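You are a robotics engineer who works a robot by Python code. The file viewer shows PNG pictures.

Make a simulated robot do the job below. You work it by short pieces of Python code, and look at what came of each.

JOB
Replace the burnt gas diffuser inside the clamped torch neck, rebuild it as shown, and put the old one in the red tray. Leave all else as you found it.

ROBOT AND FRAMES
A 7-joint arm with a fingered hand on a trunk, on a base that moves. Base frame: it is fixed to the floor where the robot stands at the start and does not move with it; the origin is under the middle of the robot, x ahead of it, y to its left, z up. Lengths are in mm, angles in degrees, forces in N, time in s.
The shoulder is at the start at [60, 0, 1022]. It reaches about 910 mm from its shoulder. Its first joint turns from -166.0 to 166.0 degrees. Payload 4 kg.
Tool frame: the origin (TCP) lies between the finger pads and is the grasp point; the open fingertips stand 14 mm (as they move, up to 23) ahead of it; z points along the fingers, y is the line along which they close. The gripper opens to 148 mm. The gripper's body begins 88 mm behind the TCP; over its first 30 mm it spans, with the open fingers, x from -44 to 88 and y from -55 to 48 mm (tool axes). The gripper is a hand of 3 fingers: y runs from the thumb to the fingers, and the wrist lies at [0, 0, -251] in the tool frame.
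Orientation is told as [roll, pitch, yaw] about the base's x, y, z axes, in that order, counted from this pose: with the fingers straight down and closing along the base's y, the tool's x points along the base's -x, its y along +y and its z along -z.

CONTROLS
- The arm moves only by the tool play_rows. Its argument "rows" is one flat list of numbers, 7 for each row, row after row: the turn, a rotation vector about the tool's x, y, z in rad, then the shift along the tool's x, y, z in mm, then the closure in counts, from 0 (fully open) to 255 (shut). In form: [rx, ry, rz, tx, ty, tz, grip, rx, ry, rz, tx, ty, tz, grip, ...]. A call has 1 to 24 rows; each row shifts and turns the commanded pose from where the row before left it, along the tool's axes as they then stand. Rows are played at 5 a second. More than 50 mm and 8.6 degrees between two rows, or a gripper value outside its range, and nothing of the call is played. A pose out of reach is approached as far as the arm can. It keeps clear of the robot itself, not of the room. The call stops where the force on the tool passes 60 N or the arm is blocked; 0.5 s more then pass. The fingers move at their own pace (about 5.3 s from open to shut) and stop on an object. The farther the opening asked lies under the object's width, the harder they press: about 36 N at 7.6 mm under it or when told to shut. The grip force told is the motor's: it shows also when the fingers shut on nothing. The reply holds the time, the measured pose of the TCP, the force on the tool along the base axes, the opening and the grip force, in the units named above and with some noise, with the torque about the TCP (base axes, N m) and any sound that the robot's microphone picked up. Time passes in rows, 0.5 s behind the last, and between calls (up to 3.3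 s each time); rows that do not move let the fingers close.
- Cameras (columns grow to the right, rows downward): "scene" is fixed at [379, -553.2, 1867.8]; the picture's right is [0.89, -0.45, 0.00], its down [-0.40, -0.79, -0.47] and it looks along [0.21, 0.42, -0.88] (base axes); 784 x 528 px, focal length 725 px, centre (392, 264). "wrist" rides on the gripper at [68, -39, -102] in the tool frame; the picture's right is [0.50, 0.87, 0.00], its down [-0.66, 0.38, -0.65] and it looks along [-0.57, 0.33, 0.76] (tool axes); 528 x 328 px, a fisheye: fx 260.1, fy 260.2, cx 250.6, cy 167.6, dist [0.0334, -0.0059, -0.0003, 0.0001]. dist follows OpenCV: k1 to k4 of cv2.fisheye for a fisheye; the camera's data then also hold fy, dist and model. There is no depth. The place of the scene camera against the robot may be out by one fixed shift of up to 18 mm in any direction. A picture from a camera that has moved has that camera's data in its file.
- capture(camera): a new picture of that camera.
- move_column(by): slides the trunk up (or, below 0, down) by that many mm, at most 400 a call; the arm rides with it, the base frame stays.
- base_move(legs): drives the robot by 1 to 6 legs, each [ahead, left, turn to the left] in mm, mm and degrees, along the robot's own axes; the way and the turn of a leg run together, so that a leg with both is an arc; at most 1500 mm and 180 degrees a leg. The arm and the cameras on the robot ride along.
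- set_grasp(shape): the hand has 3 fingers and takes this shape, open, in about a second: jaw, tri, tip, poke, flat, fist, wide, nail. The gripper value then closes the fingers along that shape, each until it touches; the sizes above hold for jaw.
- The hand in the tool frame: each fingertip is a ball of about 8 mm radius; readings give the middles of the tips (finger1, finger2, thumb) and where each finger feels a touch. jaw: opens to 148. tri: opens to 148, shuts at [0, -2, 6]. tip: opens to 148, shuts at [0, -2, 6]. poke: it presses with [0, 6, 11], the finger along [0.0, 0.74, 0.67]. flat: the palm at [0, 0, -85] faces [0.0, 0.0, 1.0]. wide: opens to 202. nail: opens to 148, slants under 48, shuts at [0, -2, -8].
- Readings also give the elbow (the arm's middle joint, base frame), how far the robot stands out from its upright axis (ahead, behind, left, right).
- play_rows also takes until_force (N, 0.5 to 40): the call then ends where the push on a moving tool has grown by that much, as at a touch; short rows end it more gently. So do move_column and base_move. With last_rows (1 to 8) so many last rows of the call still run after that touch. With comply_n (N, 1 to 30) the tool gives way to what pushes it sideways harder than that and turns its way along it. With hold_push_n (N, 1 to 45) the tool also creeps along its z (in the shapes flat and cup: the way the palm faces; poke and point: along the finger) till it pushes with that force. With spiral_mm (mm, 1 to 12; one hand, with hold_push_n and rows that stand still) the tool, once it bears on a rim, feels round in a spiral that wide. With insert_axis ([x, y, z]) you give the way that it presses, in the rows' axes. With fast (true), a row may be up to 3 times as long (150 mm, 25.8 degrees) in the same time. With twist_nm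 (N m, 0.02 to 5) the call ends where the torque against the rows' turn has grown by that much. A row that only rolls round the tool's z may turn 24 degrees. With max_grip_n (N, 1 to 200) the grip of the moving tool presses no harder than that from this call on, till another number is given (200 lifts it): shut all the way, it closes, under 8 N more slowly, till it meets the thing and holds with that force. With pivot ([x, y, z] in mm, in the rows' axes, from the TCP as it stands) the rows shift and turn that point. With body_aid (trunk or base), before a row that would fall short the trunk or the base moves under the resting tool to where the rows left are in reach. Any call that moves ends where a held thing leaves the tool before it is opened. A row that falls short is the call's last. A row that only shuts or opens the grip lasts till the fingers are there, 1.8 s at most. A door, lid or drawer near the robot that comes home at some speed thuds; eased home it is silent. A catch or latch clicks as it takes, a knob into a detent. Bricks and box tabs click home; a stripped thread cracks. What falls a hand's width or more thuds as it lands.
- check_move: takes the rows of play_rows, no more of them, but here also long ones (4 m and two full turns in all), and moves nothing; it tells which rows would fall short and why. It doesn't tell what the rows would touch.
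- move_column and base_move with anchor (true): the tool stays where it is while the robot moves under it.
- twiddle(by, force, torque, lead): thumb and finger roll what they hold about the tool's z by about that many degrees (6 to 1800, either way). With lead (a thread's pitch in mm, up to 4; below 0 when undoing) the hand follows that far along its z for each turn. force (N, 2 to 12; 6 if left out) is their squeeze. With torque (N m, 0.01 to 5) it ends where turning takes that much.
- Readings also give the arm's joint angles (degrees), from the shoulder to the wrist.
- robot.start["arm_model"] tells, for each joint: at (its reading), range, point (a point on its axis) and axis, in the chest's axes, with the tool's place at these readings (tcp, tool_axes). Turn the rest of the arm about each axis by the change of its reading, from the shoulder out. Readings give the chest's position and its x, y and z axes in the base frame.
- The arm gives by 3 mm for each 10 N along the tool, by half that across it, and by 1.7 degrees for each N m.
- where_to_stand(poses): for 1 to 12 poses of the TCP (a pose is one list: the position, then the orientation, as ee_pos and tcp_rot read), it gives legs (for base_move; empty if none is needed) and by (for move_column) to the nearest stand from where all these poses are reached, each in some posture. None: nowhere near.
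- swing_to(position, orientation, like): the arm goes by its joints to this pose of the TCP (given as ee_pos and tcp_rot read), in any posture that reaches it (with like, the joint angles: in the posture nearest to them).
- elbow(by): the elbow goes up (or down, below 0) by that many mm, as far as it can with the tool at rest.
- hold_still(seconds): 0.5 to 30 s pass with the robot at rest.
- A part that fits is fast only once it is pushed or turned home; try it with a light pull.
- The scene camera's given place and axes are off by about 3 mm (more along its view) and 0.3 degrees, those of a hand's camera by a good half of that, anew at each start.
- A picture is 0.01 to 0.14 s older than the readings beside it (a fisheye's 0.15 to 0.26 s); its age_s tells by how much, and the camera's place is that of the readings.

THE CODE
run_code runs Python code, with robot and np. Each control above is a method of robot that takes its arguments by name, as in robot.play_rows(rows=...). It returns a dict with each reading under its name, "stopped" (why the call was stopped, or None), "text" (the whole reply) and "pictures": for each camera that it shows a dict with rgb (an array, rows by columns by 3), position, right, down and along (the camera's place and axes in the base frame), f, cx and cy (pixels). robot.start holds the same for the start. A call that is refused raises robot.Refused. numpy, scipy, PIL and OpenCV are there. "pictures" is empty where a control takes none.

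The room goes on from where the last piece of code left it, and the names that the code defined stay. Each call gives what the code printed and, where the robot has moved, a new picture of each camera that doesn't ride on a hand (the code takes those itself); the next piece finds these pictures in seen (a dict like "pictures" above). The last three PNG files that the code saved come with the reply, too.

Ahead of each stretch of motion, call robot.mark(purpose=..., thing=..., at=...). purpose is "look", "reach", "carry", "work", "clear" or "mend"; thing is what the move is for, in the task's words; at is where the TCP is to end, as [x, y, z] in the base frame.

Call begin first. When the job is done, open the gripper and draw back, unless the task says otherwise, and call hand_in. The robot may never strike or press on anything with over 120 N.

Request:
begin()

```text
The code runs in /workdir/runs/start0.
t: 0.0
ee_pos: [202.0, -260.7, 1159.8]
tcp_rot: [-0.1, 0.0, 0.1]
force: [0.5, -0.2, -0.5]
wrist_torque: [0.02, -0.01, -0.01]
opening: 147.5
grasp_force: 0.0
shape: jaw
fingertips: [[70.5, 40.2, 6.4], [-71.5, 40.5, 5.8], [0.2, -81.9, 6.0]]
joint angles: [-0.5, -17.5, -46.4, 97.8, -12.6, 94.3, -135.6]
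elbow: [-13.7, -28.4, 1352.0]
trunk travel left (down, up): [-457.0, 133.0]
robot x, y, heading: [-0.9, 2.0, 0.0]
stands out: [284.0, 285.0, 338.0, 352.0]
chest position: [-0.9, 0.6, 1020.8]
chest axes: [[1.0, 0.0, 0.0], [0.0, 1.0, 0.0], [0.0, 0.0, 1.0]]
at 0 s; pictures: scene
```

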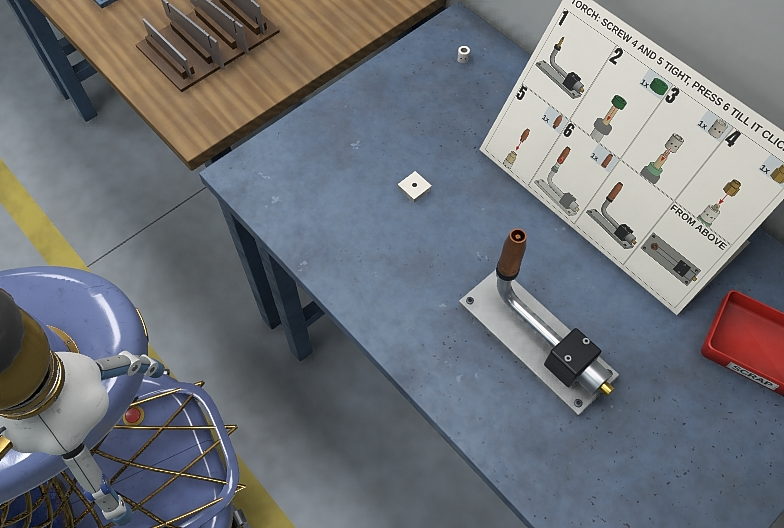

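```python
from PIL import Image
import cv2
s=robot.start
print(s.keys())
print(s['arm_model'])
p=s['pictures']['scene']
print({k:v for k,v in p.items() if k!='rgb'})
im=Image.fromarray(p['rgb']); im.save('s0.png')
im.crop((470,0,784,320)).resize((1256,1280),Image.LANCZOS).save('a.png')
im.crop((440,210,640,430)).resize((1000,1100),Image.LANCZOS).save('b.png')
r=robot.capture(camera='wrist')
w=r['pictures']['wrist']
print({k:v for k,v in w.items() if k!='rgb'})
Image.fromarray(w['rgb']).save('w.png')
```

```text
dict_keys(['stopped', 'text', 't', 'ee_pos', 'tcp_rot', 'force', 'wrist_torque', 'opening', 'grasp_force', 'shape', 'fingertips', 'joint angles', 'elbow', 'trunk travel left (down, up)', 'robot x, y, heading', 'stands out', 'chest position', 'chest axes', 'pictures', 'arm_model'])
{'at': [-0.47, -17.46, -46.43, 97.77, -12.59, 94.35, -135.59], 'range': [[-164.0, 164.0], [-84.0, 118.0], [-147.0, 147.0], [2.0, 147.0], [-164.0, 164.0], [-115.0, 115.0], [-172.0, 172.0]], 'point': [[60.0, 0.0, -161.7], [60.1, 0.0, 0.2], [29.8, -0.3, 96.5], [-16.7, -27.1, 328.8], [48.0, -104.4, 372.2], [201.4, -261.1, 388.9], [201.4, -261.1, 318.9]], 'axis': [[0.0, 0.0, -1.0], [-0.0082, 1.0, 0.0], [-0.2999, -0.0025, 0.954], [0.6856, 0.6948, 0.2173], [0.6978, -0.7122, 0.0758], [0.7143, 0.6998, 0.0], [0.0, 0.0, -1.0]], 'slides': [False, False, False, False, False, False, False], 'tcp': [201.4, -261.1, 138.2], 'tool_axes': [[-1.0, 0.0, 0.0], [0.0, 1.0, 0.0], [0.0, 0.0, -1.0]]}
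{'position': array([ 379. , -553.2, 1867.8]), 'right': array([ 0.8926, -0.4509,  0.    ]), 'down': array([-0.3972, -0.7862, -0.4734]), 'along': array([ 0.2134,  0.4225, -0.8809]), 'f': 725.3, 'cx': 392.0, 'cy': 264.0, 'age_s': 0.047}
{'position': array([ 133.5, -299.5, 1262.7]), 'right': array([-5.011e-01,  8.654e-01,  2.000e-04]), 'down': array([0.6557, 0.3795, 0.6527]), 'along': array([ 0.5647,  0.3271, -0.7577]), 'f': 260.1, 'cx': 250.6, 'cy': 167.6, 'fy': 260.2, 'dist': array([ 0.0334, -0.0059, -0.0003,  0.0001]), 'model': 'fisheye', 'age_s': 0.191}
at 0 s; pictures: a.png, b.png, w.png
```

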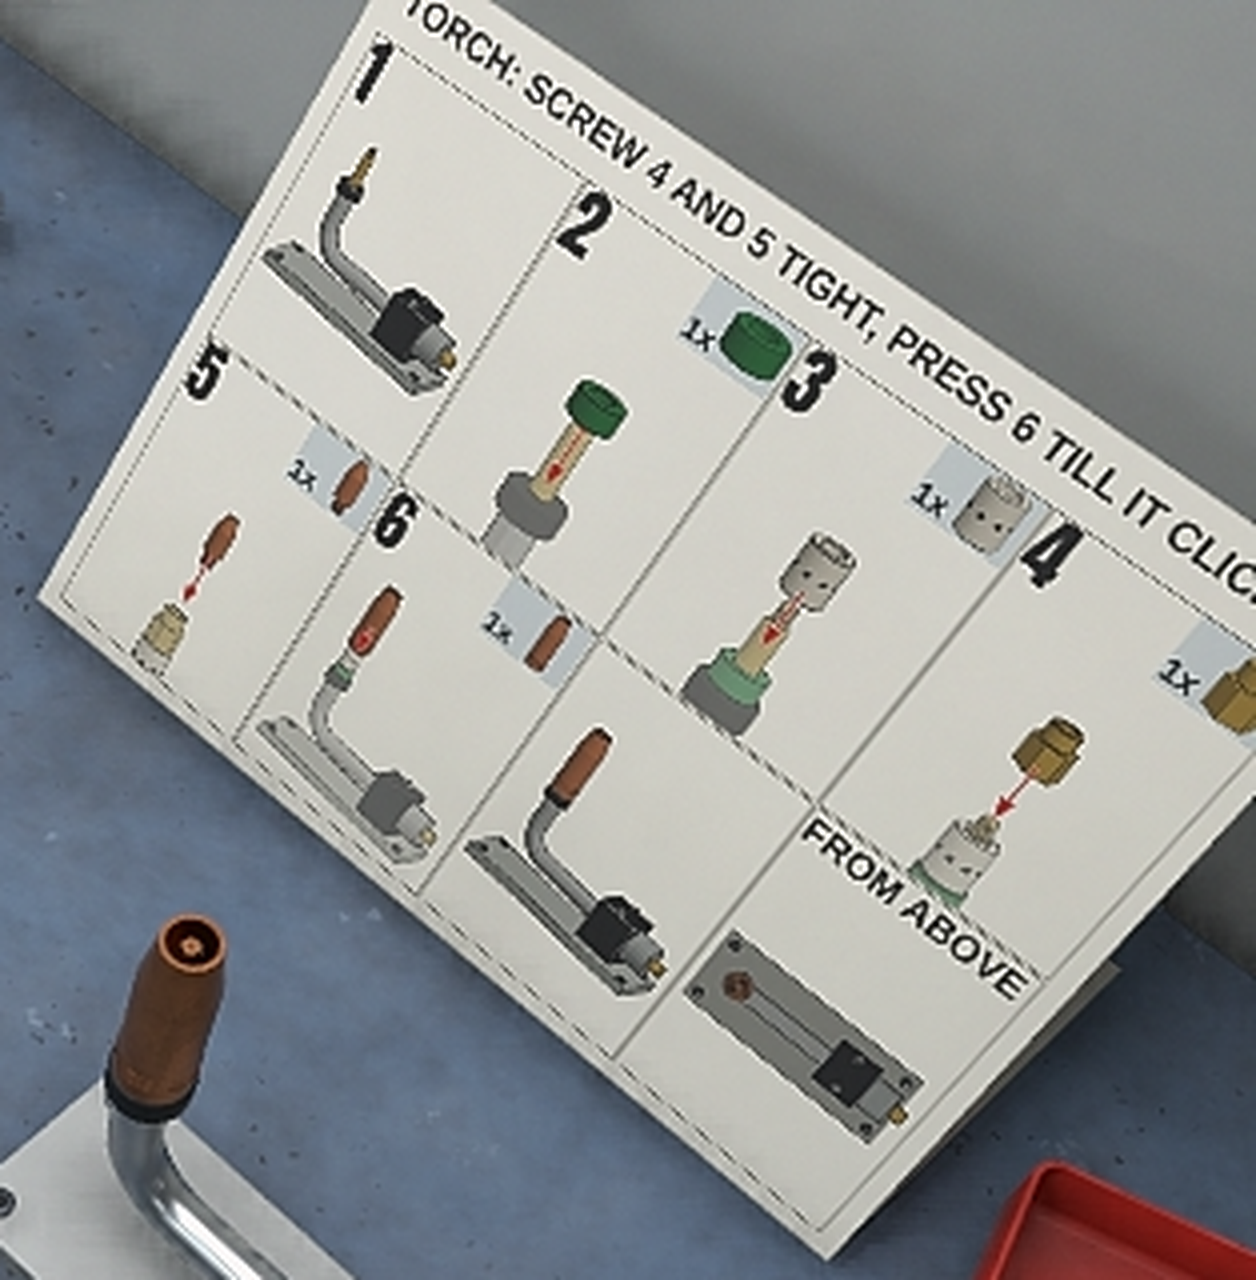

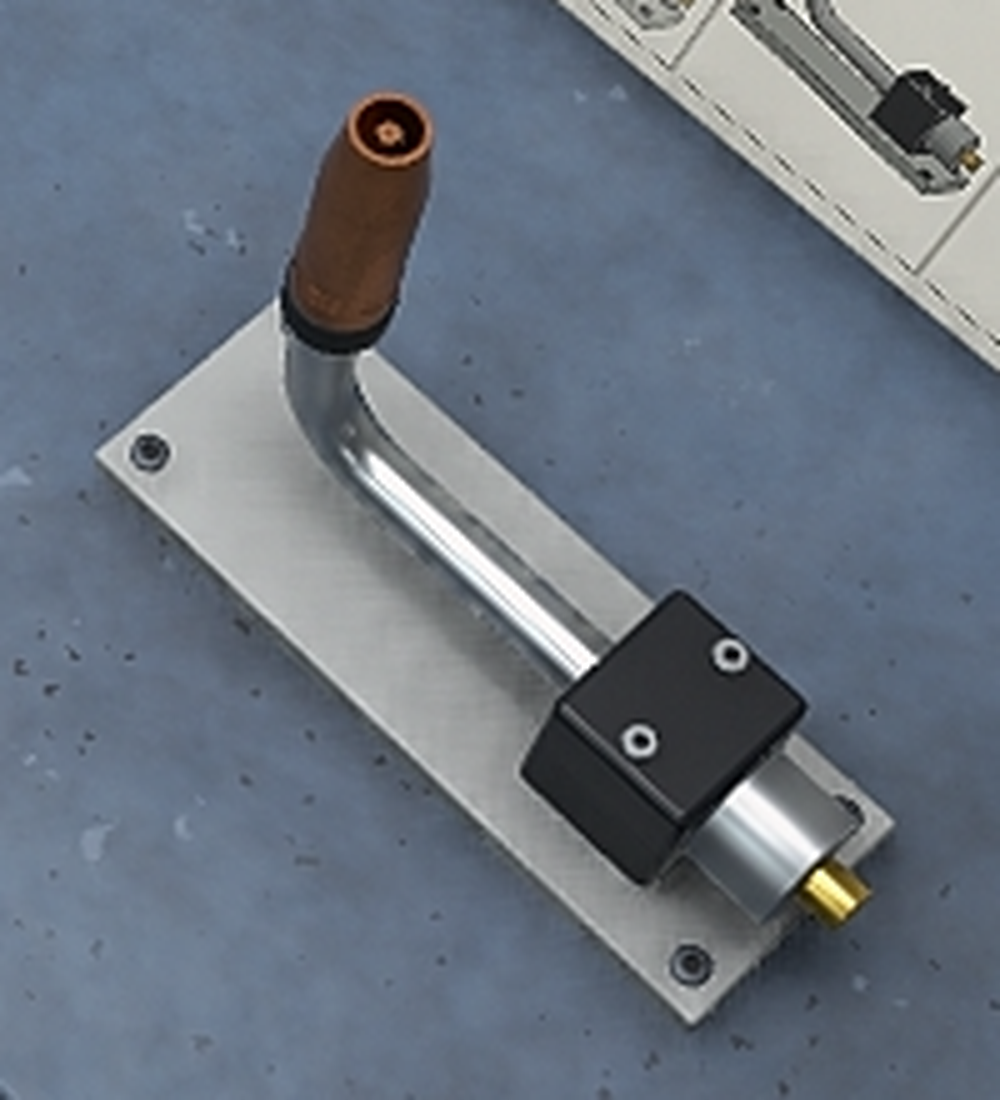

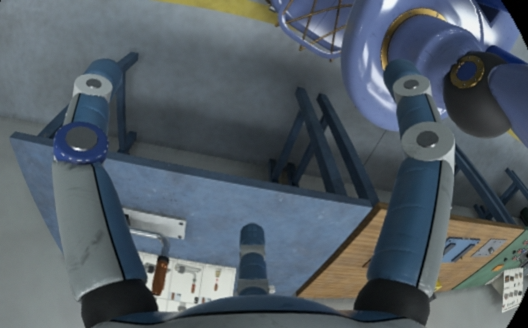

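```python
def avgcap(cam,n=6):
    L=[robot.capture(camera=cam)['pictures'][cam] for i in range(n)]
    d=dict(L[-1]); d['rgb']=np.mean([l['rgb'].astype(float) for l in L],0).round().astype(np.uint8)
    for k in ['position','right','down','along']:
        d[k]=np.mean([l[k] for l in L],0)
    return d
def crop(d,box,sc,name):
    Image.fromarray(d['rgb']).crop(box).resize((int((box[2]-box[0])*sc),int((box[3]-box[1])*sc)),Image.BICUBIC).save(name)
S0=avgcap('scene'); W0=avgcap('wrist')
crop(S0,(380,30,500,210),7,'a.png')
crop(W0,(0,120,400,328),3.5,'w.png')
crop(S0,(640,90,784,240),8,'b.png')
print(robot.capture(camera='scene')['text'])
```

```text
taken
at 0 s; pictures: a.png, w.png, b.png
```

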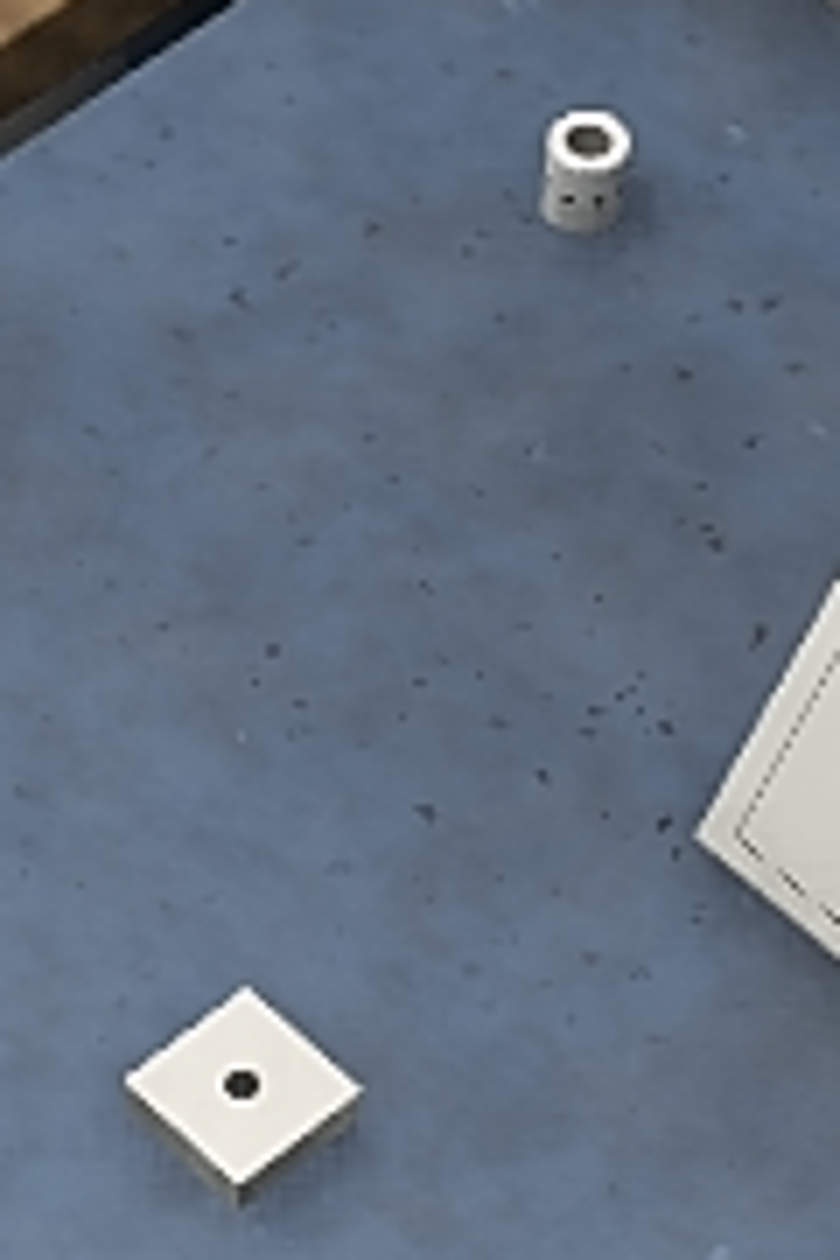

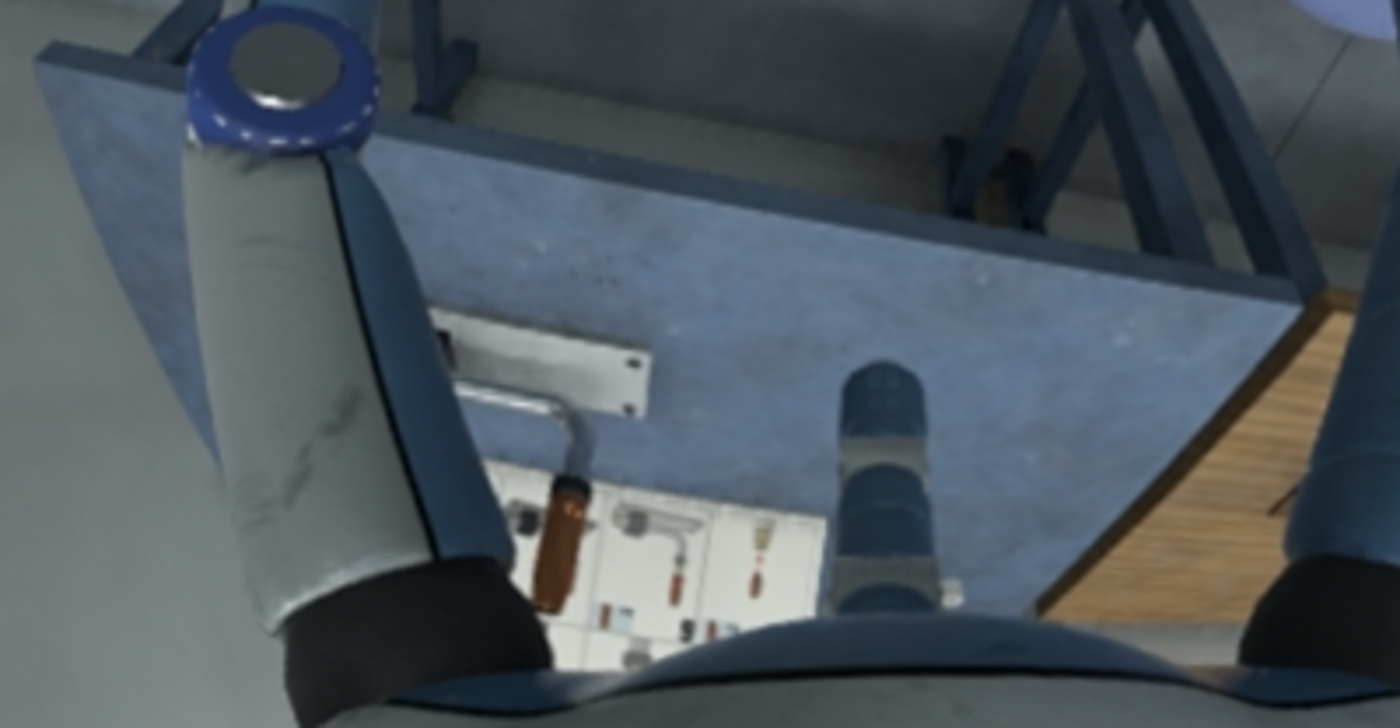

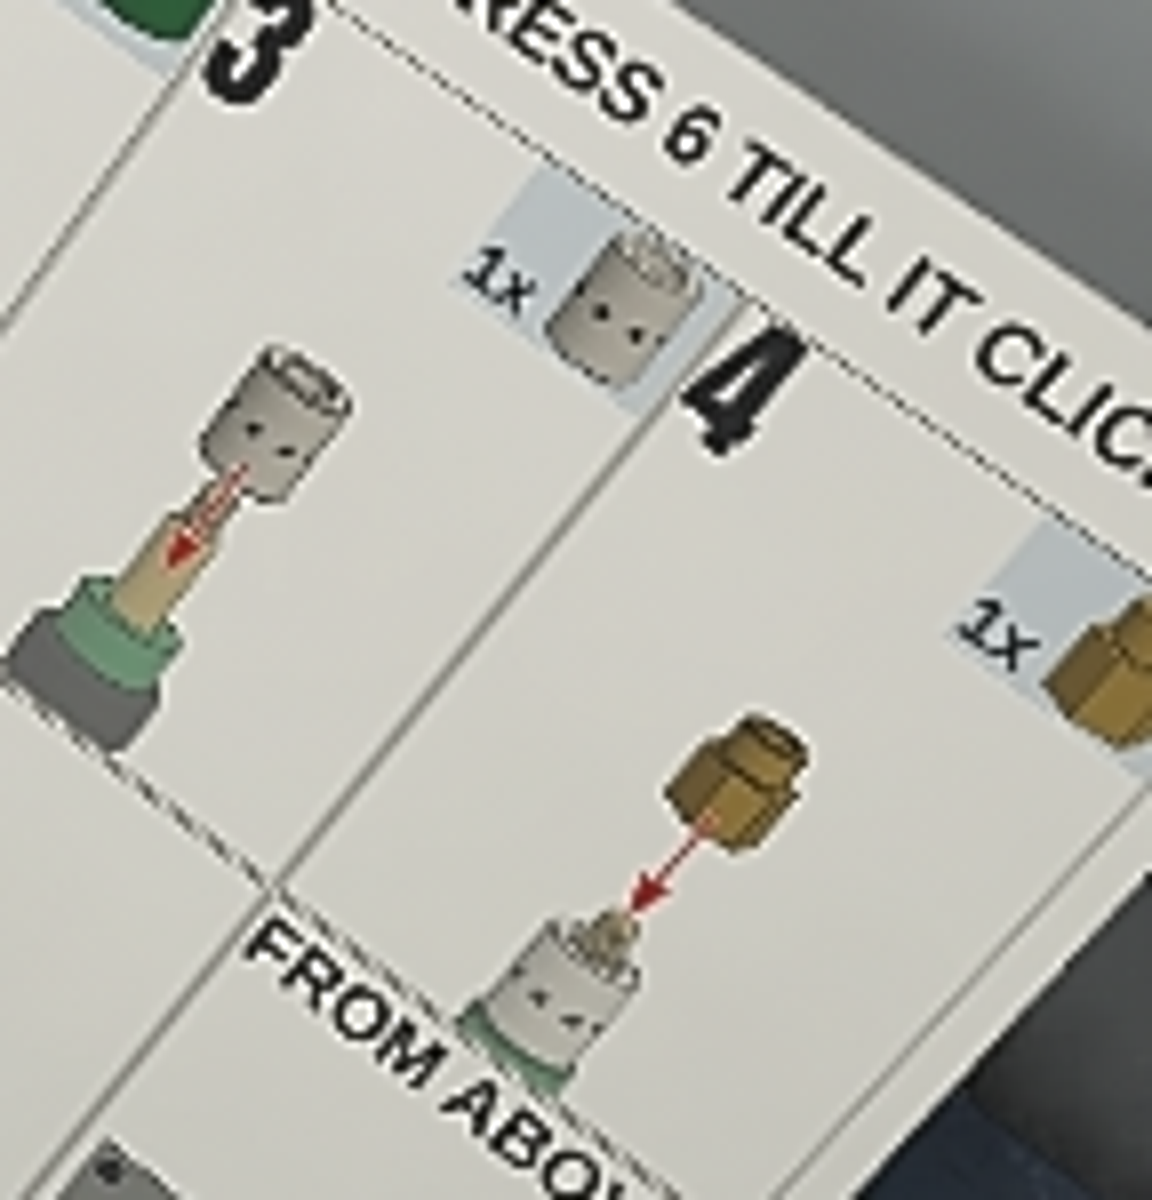

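```python
from scipy.spatial.transform import Rotation as Rot
np.set_printoptions(precision=2,suppress=True)
def ray(d,u,v):
    # u,v in continuous picture coordinates (pixel i spans i..i+1)
    if d.get('model')=='fisheye':
        x=(u-d['cx'])/d['f']; y=(v-d['cy'])/d['fy']; td=np.hypot(x,y); k=d['dist']; t=td
        for i in range(20): t=td/(1+k[0]*t**2+k[1]*t**4+k[2]*t**6+k[3]*t**8)
        c=np.array([np.sin(t)*x/max(td,1e-9),np.sin(t)*y/max(td,1e-9),np.cos(t)])
    else:
        c=np.array([(u-d['cx'])/d['f'],(v-d['cy'])/d['f'],1.])
    w=c[0]*d['right']+c[1]*d['down']+c[2]*d['along']
    return np.array(d['position'],float),w/np.linalg.norm(w)
def proj(d,P):
    P=np.atleast_2d(np.array(P,float))-d['position']
    c=np.stack([P@d['right'],P@d['down'],P@d['along']],1)
    if d.get('model')=='fisheye':
        r=np.hypot(c[:,0],c[:,1]); t=np.arctan2(r,c[:,2]); k=d['dist']
        td=t*(1+k[0]*t**2+k[1]*t**4+k[2]*t**6+k[3]*t**8)
        return np.stack([d['cx']+d['f']*td*c[:,0]/r,d['cy']+d['fy']*td*c[:,1]/r],1)
    return np.stack([d['cx']+d['f']*c[:,0]/c[:,2],d['cy']+d['f']*c[:,1]/c[:,2]],1)
def tri(*obs):
    A=np.zeros((3,3));b=np.zeros(3);R=[ray(*o) for o in obs]
    for o,w in R:
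        M=np.eye(3)-np.outer(w,w);A+=M;b+=M@o
    P=np.linalg.solve(A,b)
    return P,[round(float(np.linalg.norm(np.cross(P-o,w))),2) for o,w in R]
def onz(d,u,v,z):
    o,w=ray(d,u,v); return o+w*(z-o[2])/w[2]
for n,a,b in [('corner',(200,173),(372.9,207.1)),('platec',(459.2,301.2),(186.3,220.6)),('screw',(470,300.5),(181.4,223.4)),('noz',(518,236),(156.9,294.3)),('sheet',(480,150),(236,268))]:
    print(n,tri((S0,*a),(W0,*b)))
```

```text
corner (array([413.64, 258.06, 826.06]), [0.89, 0.89])
platec (array([ 688.98, -172.67,  848.65]), [2.56, 2.56])
screw (array([ 703.19, -180.93,  852.62]), [2.83, 2.83])
noz (array([ 743.91, -198.53, 1047.06]), [1.52, 1.52])
sheet (array([867.68,  69.59, 841.65]), [2.09, 2.09])
at 0 s; pictures: none, as the robot has not moved
```

```python
ZT=835
for n,a in [('corner',(200,173)),('edge',(531,527)),('far',(450,2)),('sheetL',(480,150)),('sheetR',(677,315)),('stand',(414.5,185)),('diff',(463,60)),('tray1',(702,352)),('tray2',(730,296)),('tray3',(784,397)),('pl1',(459.2,301.2)),('pl2',(578.5,414.5)),('pl3',(619,374.5))]:
    print(n,onz(S0,*a,ZT))
print('collar',tri((S0,507.6,272),(W0,571/3.5,120+487/3.5)))
print('sheet pts',tri((S0,571.5,127),(W0,687/3.5,120+630/3.5)))
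def topmap(d,z,x0,x1,y0,y1,sc,name):
    X,Y=np.meshgrid(np.arange(x1,x0,-1/sc),np.arange(y1,y0,-1/sc),indexing='ij')
    uv=proj(d,np.stack([X.ravel(),Y.ravel(),np.full(X.size,z)],1)).reshape(*X.shape,2).astype(np.float32)-0.5
    im=cv2.remap(d['rgb'],uv[...,0],uv[...,1],cv2.INTER_CUBIC)
    st=100 if x1-x0>300 else 10
    for x in range(int(np.ceil(x0/st)*st),int(x1)+1,st):
        cv2.putText(im,str(x),(0,int((x1-x)*sc)),0,0.4,(255,255,0),1)
        for y in range(int(np.ceil(y0/st)*st),int(y1)+1,st):
            cv2.circle(im,(int((y1-y)*sc),int((x1-x)*sc)),1,(255,255,0),-1)
            cv2.putText(im,str(y),(int((y1-y)*sc),12),0,0.4,(255,255,0),1)
    Image.fromarray(im).save(name)
topmap(S0,ZT,200,1300,-800,400,1,'a.png')
```

```text
corner [412.88 252.04 835.  ]
edge [ 614.92 -503.15  835.  ]
far [1002.06  422.2   835.  ]
sheetL [870.92  76.04 835.  ]
sheetR [ 984.78 -338.5   835.  ]
stand [733.11  62.18 835.  ]
diff [948.74 274.82 835.  ]
tray1 [ 980.75 -405.28  835.  ]
tray2 [1079.73 -349.7   835.  ]
tray3 [1043.89 -516.23  835.  ]
pl1 [ 693.6  -164.81  835.  ]
pl2 [ 759.26 -401.92  835.  ]
pl3 [ 847.43 -378.07  835.  ]
collar (array([ 741.93, -201.54,  951.38]), [1.86, 1.86])
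sheet pts (array([967.9 , -25.18, 951.92]), [3.15, 3.15])
at 0 s; pictures: a.png
```

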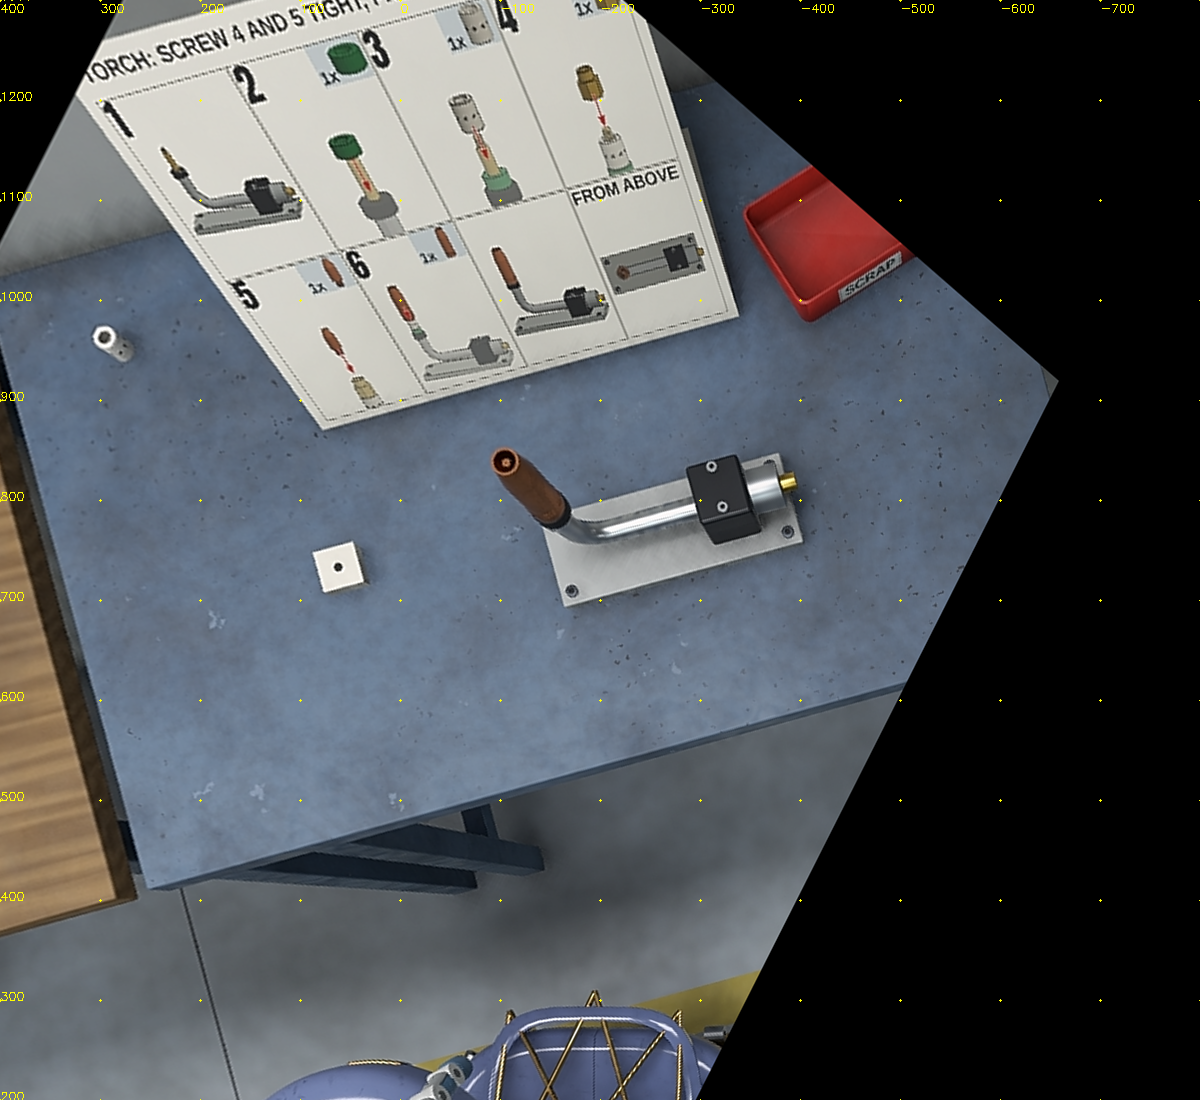

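```python
def wts(poses):
    try:
        r=robot.where_to_stand(poses=poses); return r['text']
    except robot.Refused as e: return 'refused '+str(e)
for yaw in [0,60,120]:
    T=[[743,-200,1150,0,0,yaw],[743,-200,970,0,0,yaw]]
    St=[[728,55,860,0,0,yaw]]
    D=[[949,275,850,0,0,yaw]]
    Tr=[[1040,-420,880,0,0,yaw]]
    print(yaw)
    for n,p in [('T',T),('T+St',T+St),('T+St+D',T+St+D),('T+Tr',T+Tr),('all',T+St+D+Tr),('D',D),('Tr',Tr)]:
        print(' ',n,wts(p))
crop(S0,(0,250,300,528),4,'a.png')
crop(W0,(0,0,528,328),2.5,'w.png')
```

```text
0
  T legs: [[300.0, -75.0, 0.0]]
by: 100.0
  T+St legs: [[225.0, -150.0, 0.0]]
by: 100.0
  T+St+D legs: [[450.0, -150.0, 0.0]]
by: 100.0
  T+Tr legs: [[450.0, -375.0, 0.0]]
by: 100.0
  all legs: [[450.0, -150.0, 0.0]]
by: 100.0
  D legs: [[525.0, -150.0, 0.0], [0.0, 0.0, 30.0]]
by: -100.0
  Tr legs: [[450.0, -375.0, 0.0]]
by: 100.0
60
  T legs: [[300.0, -75.0, 0.0]]
by: 100.0
  T+St legs: [[225.0, -150.0, 0.0]]
by: 100.0
  T+St+D legs: [[450.0, -150.0, 0.0]]
by: 100.0
  T+Tr legs: [[450.0, -375.0, 0.0]]
by: 100.0
  all legs: [[450.0, -150.0, 0.0]]
by: 100.0
  D legs: [[525.0, -150.0, 0.0], [0.0, 0.0, 30.0]]
by: -100.0
  Tr legs: [[450.0, -375.0, 0.0]]
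by: 100.0
120
  T legs: [[300.0, -75.0, 0.0]]
by: 100.0
  T+St legs: [[225.0, -150.0, 0.0]]
by: 100.0
  T+St+D legs: [[450.0, -150.0, 0.0]]
by: 100.0
  T+Tr legs: [[450.0, -375.0, 0.0]]
by: 100.0
  all legs: [[450.0, -150.0, 0.0]]
by: 100.0
  D legs: [[525.0, -150.0, 0.0], [0.0, 0.0, 30.0]]
by: -100.0
  Tr legs: [[450.0, -375.0, 0.0]]
by: 100.0
at 0 s; pictures: scene, a.png, w.png
```

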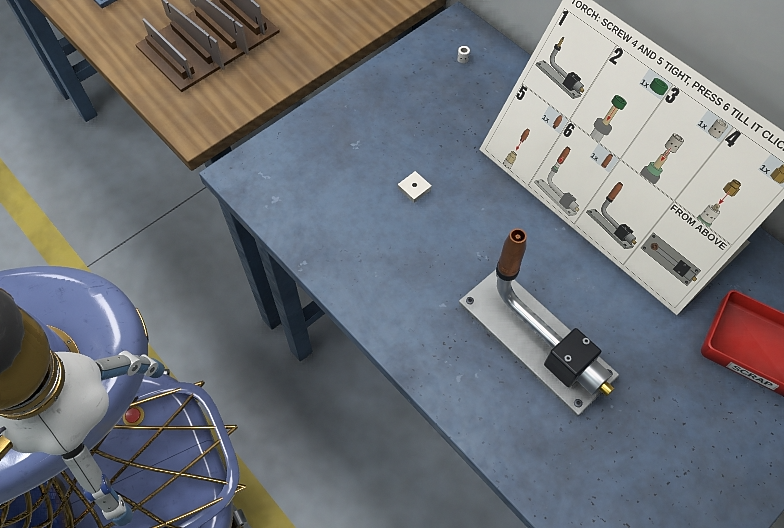

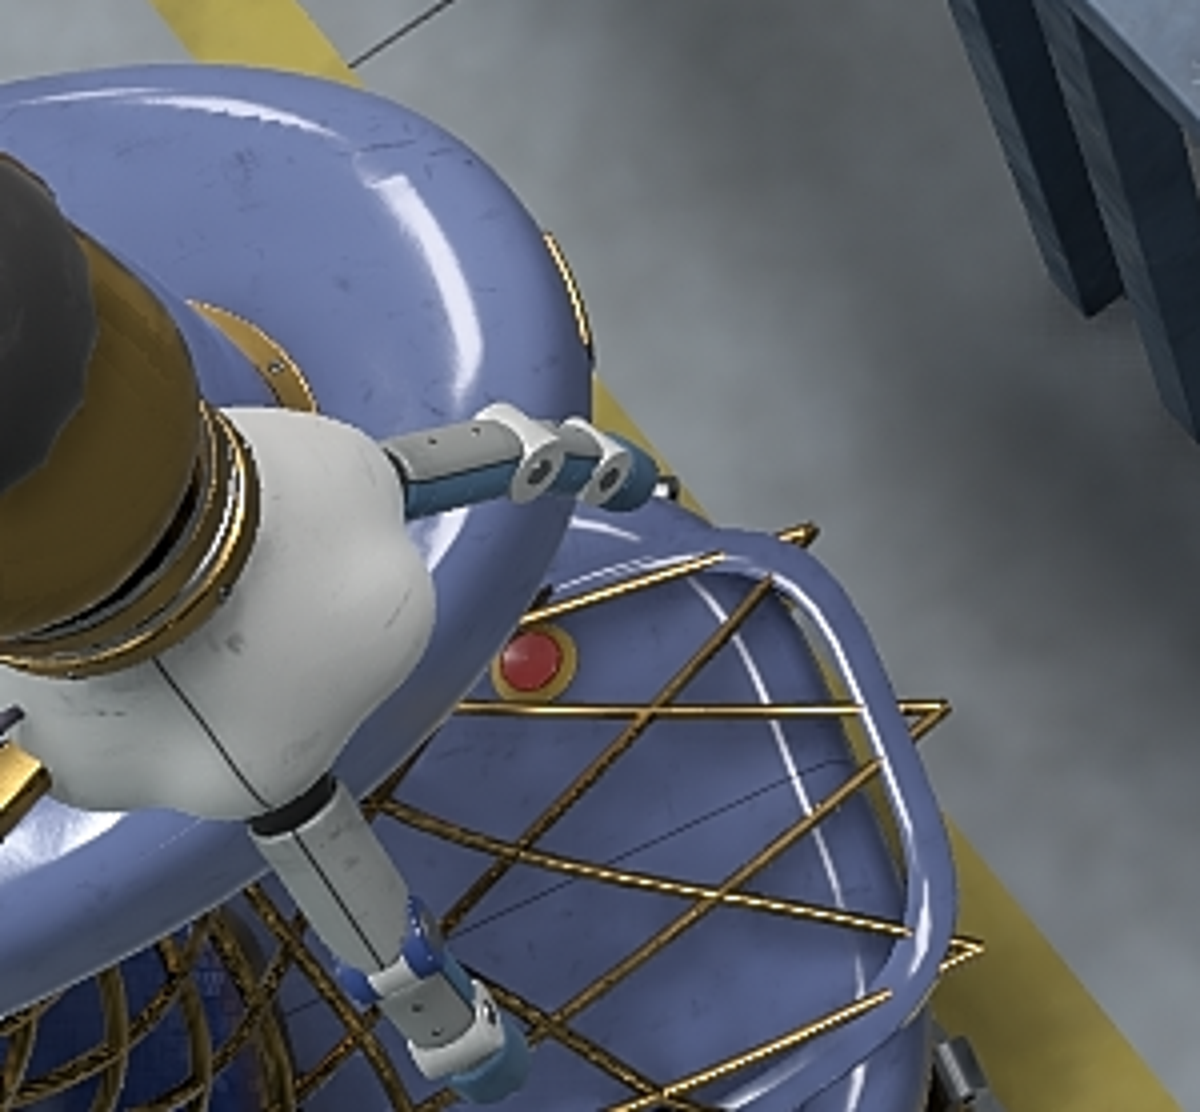

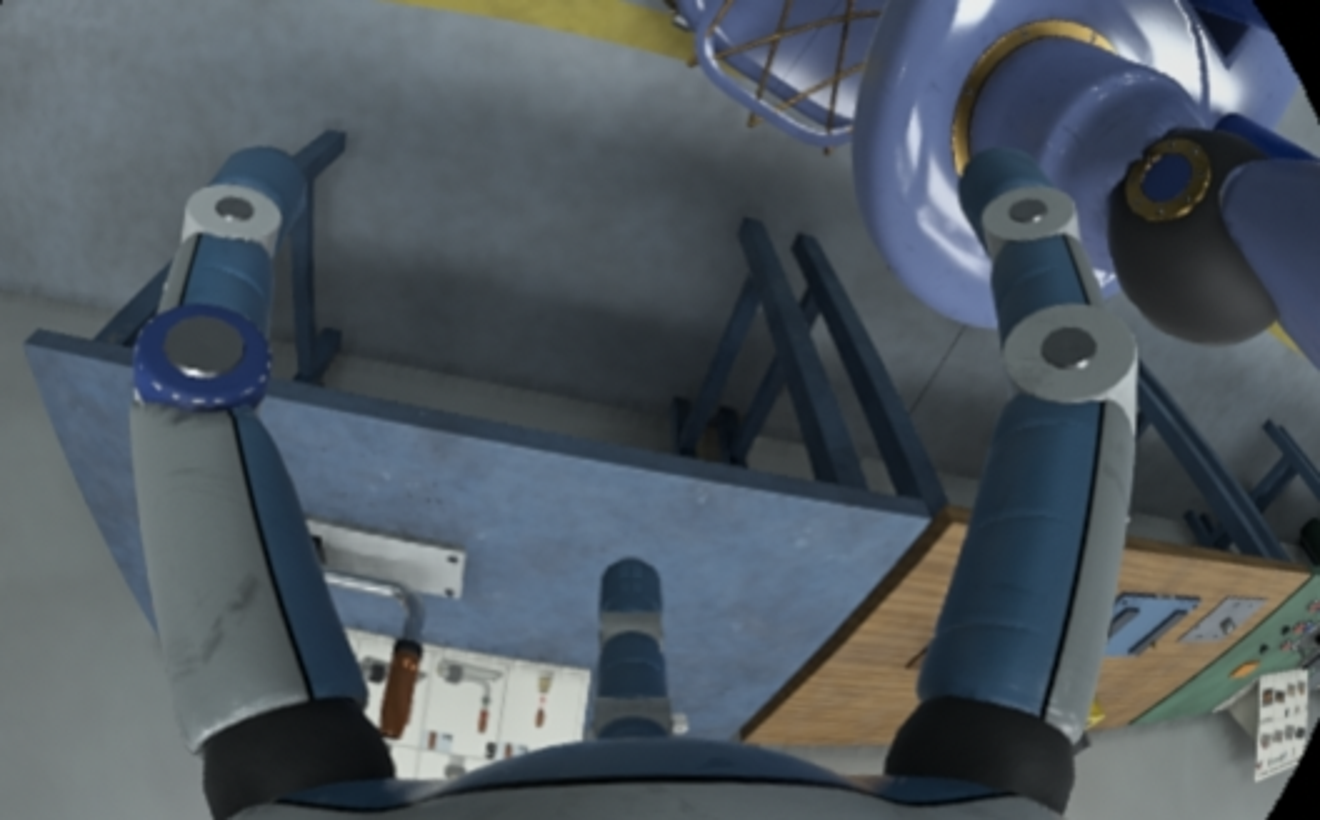

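```python
pts=[(W0,955/2.5,130/2.5),(W0,1040/2.5,21/2.5),(W0,1105/2.5,40/2.5),(S0,46.5,325),(S0,72.5,338.7),(S0,79.5,352.5)]
for z in range(700,900,20):
    print(z,[round(float(np.linalg.norm(onz(*p,z)[:2]-[59,1]))) for p in pts])
deckW=[(885,20),(858,110),(853,170),(870,240),(920,305),(985,328)]
deckS=[(0,85),(170,63),(350,82),(480,150),(560,250),(590,380),(560,520),(480,670),(350,790),(200,870),(0,945)]
for z in [700,740,780]:
    print(z); print(np.array([onz(W0,u/2.5,v/2.5,z)[:2] for u,v in deckW]).round().tolist()); print(np.array([onz(S0,u/4,250+v/4,z)[:2] for u,v in deckS]).round().tolist())
print('leg foot L',onz(W0,750/2.5,220/2.5,0),onz(S0,301,360,0), tri((W0,745/2.5,219/2.5),(S0,300,361)))
print('leg foot R',onz(W0,340/2.5,133/2.5,0))
print('table R corner',onz(W0,26/2.5,345/2.5,835))
print('basket',tri((W0,826/2.5,154/2.5),(S0,812/4,250+526/4)),tri((W0,751/2.5,126/2.5),(S0,946/4,250+705/4)),tri((W0,690/2.5,65/2.5),(S0,982/4,250+945/4)))
```

```text
700 [48, 100, 165, 170, 131, 105]
720 [44, 91, 151, 158, 122, 97]
740 [42, 84, 138, 147, 114, 91]
760 [44, 78, 125, 135, 106, 86]
780 [48, 74, 112, 124, 99, 82]
800 [55, 73, 101, 114, 94, 80]
820 [63, 73, 91, 104, 90, 80]
840 [72, 76, 83, 95, 87, 81]
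860 [82, 81, 77, 88, 87, 84]
880 [92, 88, 75, 82, 88, 89]
700
[[62.0, -90.0], [141.0, -60.0], [189.0, -28.0], [235.0, 34.0], [260.0, 132.0], [236.0, 223.0]]
[[19.0, 315.0], [91.0, 291.0], [161.0, 245.0], [204.0, 184.0], [221.0, 121.0], [214.0, 55.0], [183.0, 0.0], [135.0, -47.0], [73.0, -71.0], [12.0, -76.0], [-66.0, -69.0]]
740
[[67.0, -105.0], [141.0, -77.0], [185.0, -47.0], [227.0, 10.0], [251.0, 102.0], [229.0, 186.0]]
[[31.0, 285.0], [101.0, 262.0], [169.0, 217.0], [210.0, 159.0], [227.0, 98.0], [220.0, 35.0], [190.0, -19.0], [143.0, -64.0], [84.0, -88.0], [24.0, -92.0], [-51.0, -86.0]]
780
[[72.0, -120.0], [140.0, -94.0], [181.0, -66.0], [220.0, -14.0], [242.0, 71.0], [221.0, 149.0]]
[[44.0, 255.0], [111.0, 233.0], [176.0, 190.0], [216.0, 134.0], [232.0, 75.0], [225.0, 14.0], [197.0, -38.0], [151.0, -82.0], [94.0, -104.0], [37.0, -108.0], [-35.0, -102.0]]
leg foot L [469.44 194.     0.  ] [475.67 189.15   0.  ] (array([471.59, 182.87,   7.21]), [1.85, 1.85])
leg foot R [ 702.23 -643.52    0.  ]
table R corner [ 680.49 -714.77  835.  ]
basket (array([237.91, 138.96, 249.57]), [4.73, 4.73]) (array([268.78,   6.69, 249.33]), [3.06, 3.06]) (array([ 238.  , -127.24,  252.88]), [3.5, 3.5])
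at 0 s; pictures: none, as the robot has not moved
```

```python
g=dict(S0); g['rgb']=(255*(S0['rgb']/255.)**0.55).astype(np.uint8)
crop(g,(0,400,260,528),6,'a.png')
for u,v in [(380,800),(430,900),(470,1050),(350,950),(380,1080)]:
    o,w=ray(S0,u/4,250+v/4); w2=w[:2]/np.linalg.norm(w[:2]); s_=-(o[:2]@w2); print(u,v,'dist',abs(o[0]*w2[1]-o[1]*w2[0]),'z',o[2]+s_*w[2]/np.linalg.norm(w[:2]))
from scipy.optimize import least_squares
def f(x):
    return [np.linalg.norm(onz(W0,u/2.5,v/2.5,x[2])[:2]-x[:2])-x[3] for u,v in deckW]+[np.linalg.norm(onz(S0,u/4,250+v/4,x[2])[:2]-x[:2])-x[3] for u,v in deckS]
r=least_squares(f,[60,0,800,170]); print(r.x,r.fun)
for z in [820,850]:
    print(z); print(np.array([onz(W0,u/2.5,v/2.5,z)[:2] for u,v in deckW]).round().tolist()); print(np.array([onz(S0,u/4,250+v/4,z)[:2] for u,v in deckS]).round().tolist())
AM=robot.start['arm_model']
def fk(q):
    R=np.eye(3);t=np.zeros(3);pts=[]
    for i in range(7):
        a=np.array(AM['axis'][i]);a=a/np.linalg.norm(a);p=np.array(AM['point'][i])
        pts.append(R@p+t)
        Ri=Rot.from_rotvec(a*np.radians(q[i]-AM['at'][i])).as_matrix()
        t=R@(p-Ri@p)+t;R=R@Ri
    return R@np.array(AM['tcp'])+t,R@np.array(AM['tool_axes']).T,np.array(pts)
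for q4 in [2,10,20,30,40,60,90,120,147]:
    q=list(AM['at']);q[3]=q4;P=fk(q)[2];print(q4,np.linalg.norm(P[5]-P[1]))
```

```text
380 800 dist 27.581551486608134 z 464.3007262770582
430 900 dist 2.0469758853098483 z 344.330913318199
470 1050 dist 51.48801949878299 z 189.60342575961317
350 950 dist 36.291700215534604 z 392.102382595604
380 1080 dist 83.45266219333314 z 285.1024326239642
[ 55.53  48.95 811.53 177.82] [ 3.97 -0.14  1.14  0.88  1.27 -2.91  5.23 -4.33 -3.64 -0.18  3.1   3.98
  0.42 -0.87 -4.96 -7.36  4.4 ]
820
[[78.0, -135.0], [140.0, -111.0], [177.0, -86.0], [213.0, -37.0], [233.0, 40.0], [214.0, 112.0]]
[[56.0, 226.0], [120.0, 205.0], [184.0, 163.0], [222.0, 109.0], [237.0, 51.0], [231.0, -7.0], [203.0, -57.0], [160.0, -99.0], [105.0, -121.0], [49.0, -125.0], [-20.0, -119.0]]
850
[[81.0, -146.0], [139.0, -124.0], [174.0, -100.0], [208.0, -55.0], [226.0, 17.0], [209.0, 84.0]]
[[65.0, 203.0], [128.0, 183.0], [189.0, 142.0], [227.0, 90.0], [241.0, 34.0], [235.0, -23.0], [208.0, -71.0], [166.0, -112.0], [113.0, -133.0], [59.0, -137.0], [-9.0, -131.0]]
2 661.16417319335
10 663.8442556924327
20 662.6480236723262
30 656.410612330063
40 645.1795491887148
60 608.1162165909877
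90 518.4032382759646
120 393.40120265378647
147 257.7732920309192
at 0 s; pictures: a.png
```

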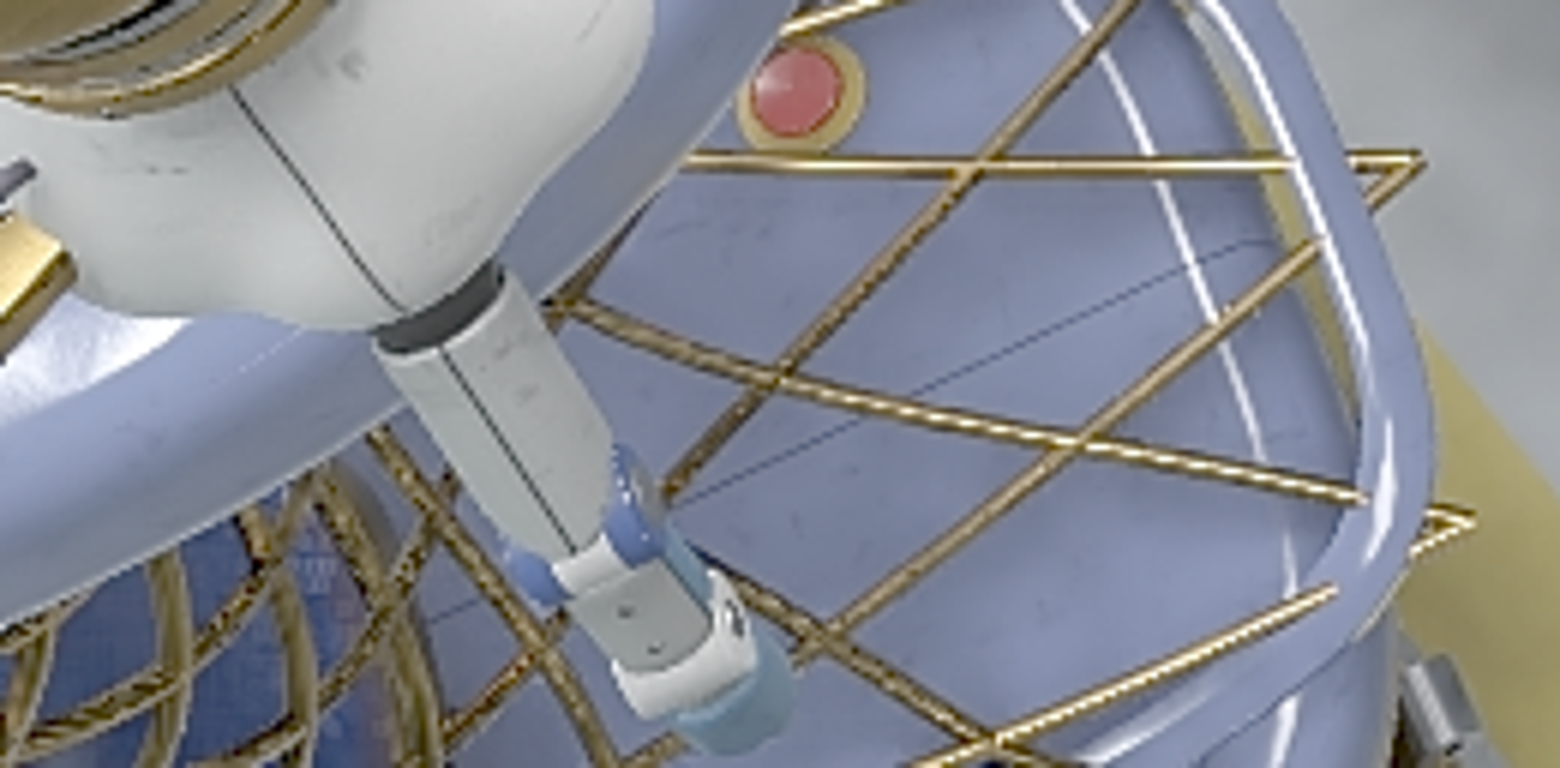

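```python
topmap(g,150,-300,700,-400,600,1,'a.png')
gw=dict(W0); gw['rgb']=(255*(W0['rgb']/255.)**0.55).astype(np.uint8)
topmap(gw,0,0,1300,-800,600,0.8,'b.png')
crop(gw,(250,0,528,200),5,'w.png')
nT=np.array([np.cos(np.radians(15.2)),np.sin(np.radians(15.2))]); tT=np.array([-nT[1],nT[0]])
def nt(n,t): return n*nT+t*tT
def tont(p): return np.array([np.dot(p[:2],nT),np.dot(p[:2],tT)])
for n,p in [('corner',[413,252]),('edge',[615,-503]),('leg',[471,185]),('torch',[743,-200]),('diff',[949,275]),('stand',[728,55]),('tray',[1050,-430])]: print(n,tont(p))
```

```text
corner [464.62 134.9 ]
edge [ 461.6  -646.65]
leg [503.03  55.04]
torch [ 664.57 -387.81]
diff [987.9   16.56]
stand [ 716.95 -137.8 ]
tray [ 900.53 -690.26]
at 0 s; pictures: a.png, b.png, w.png
```

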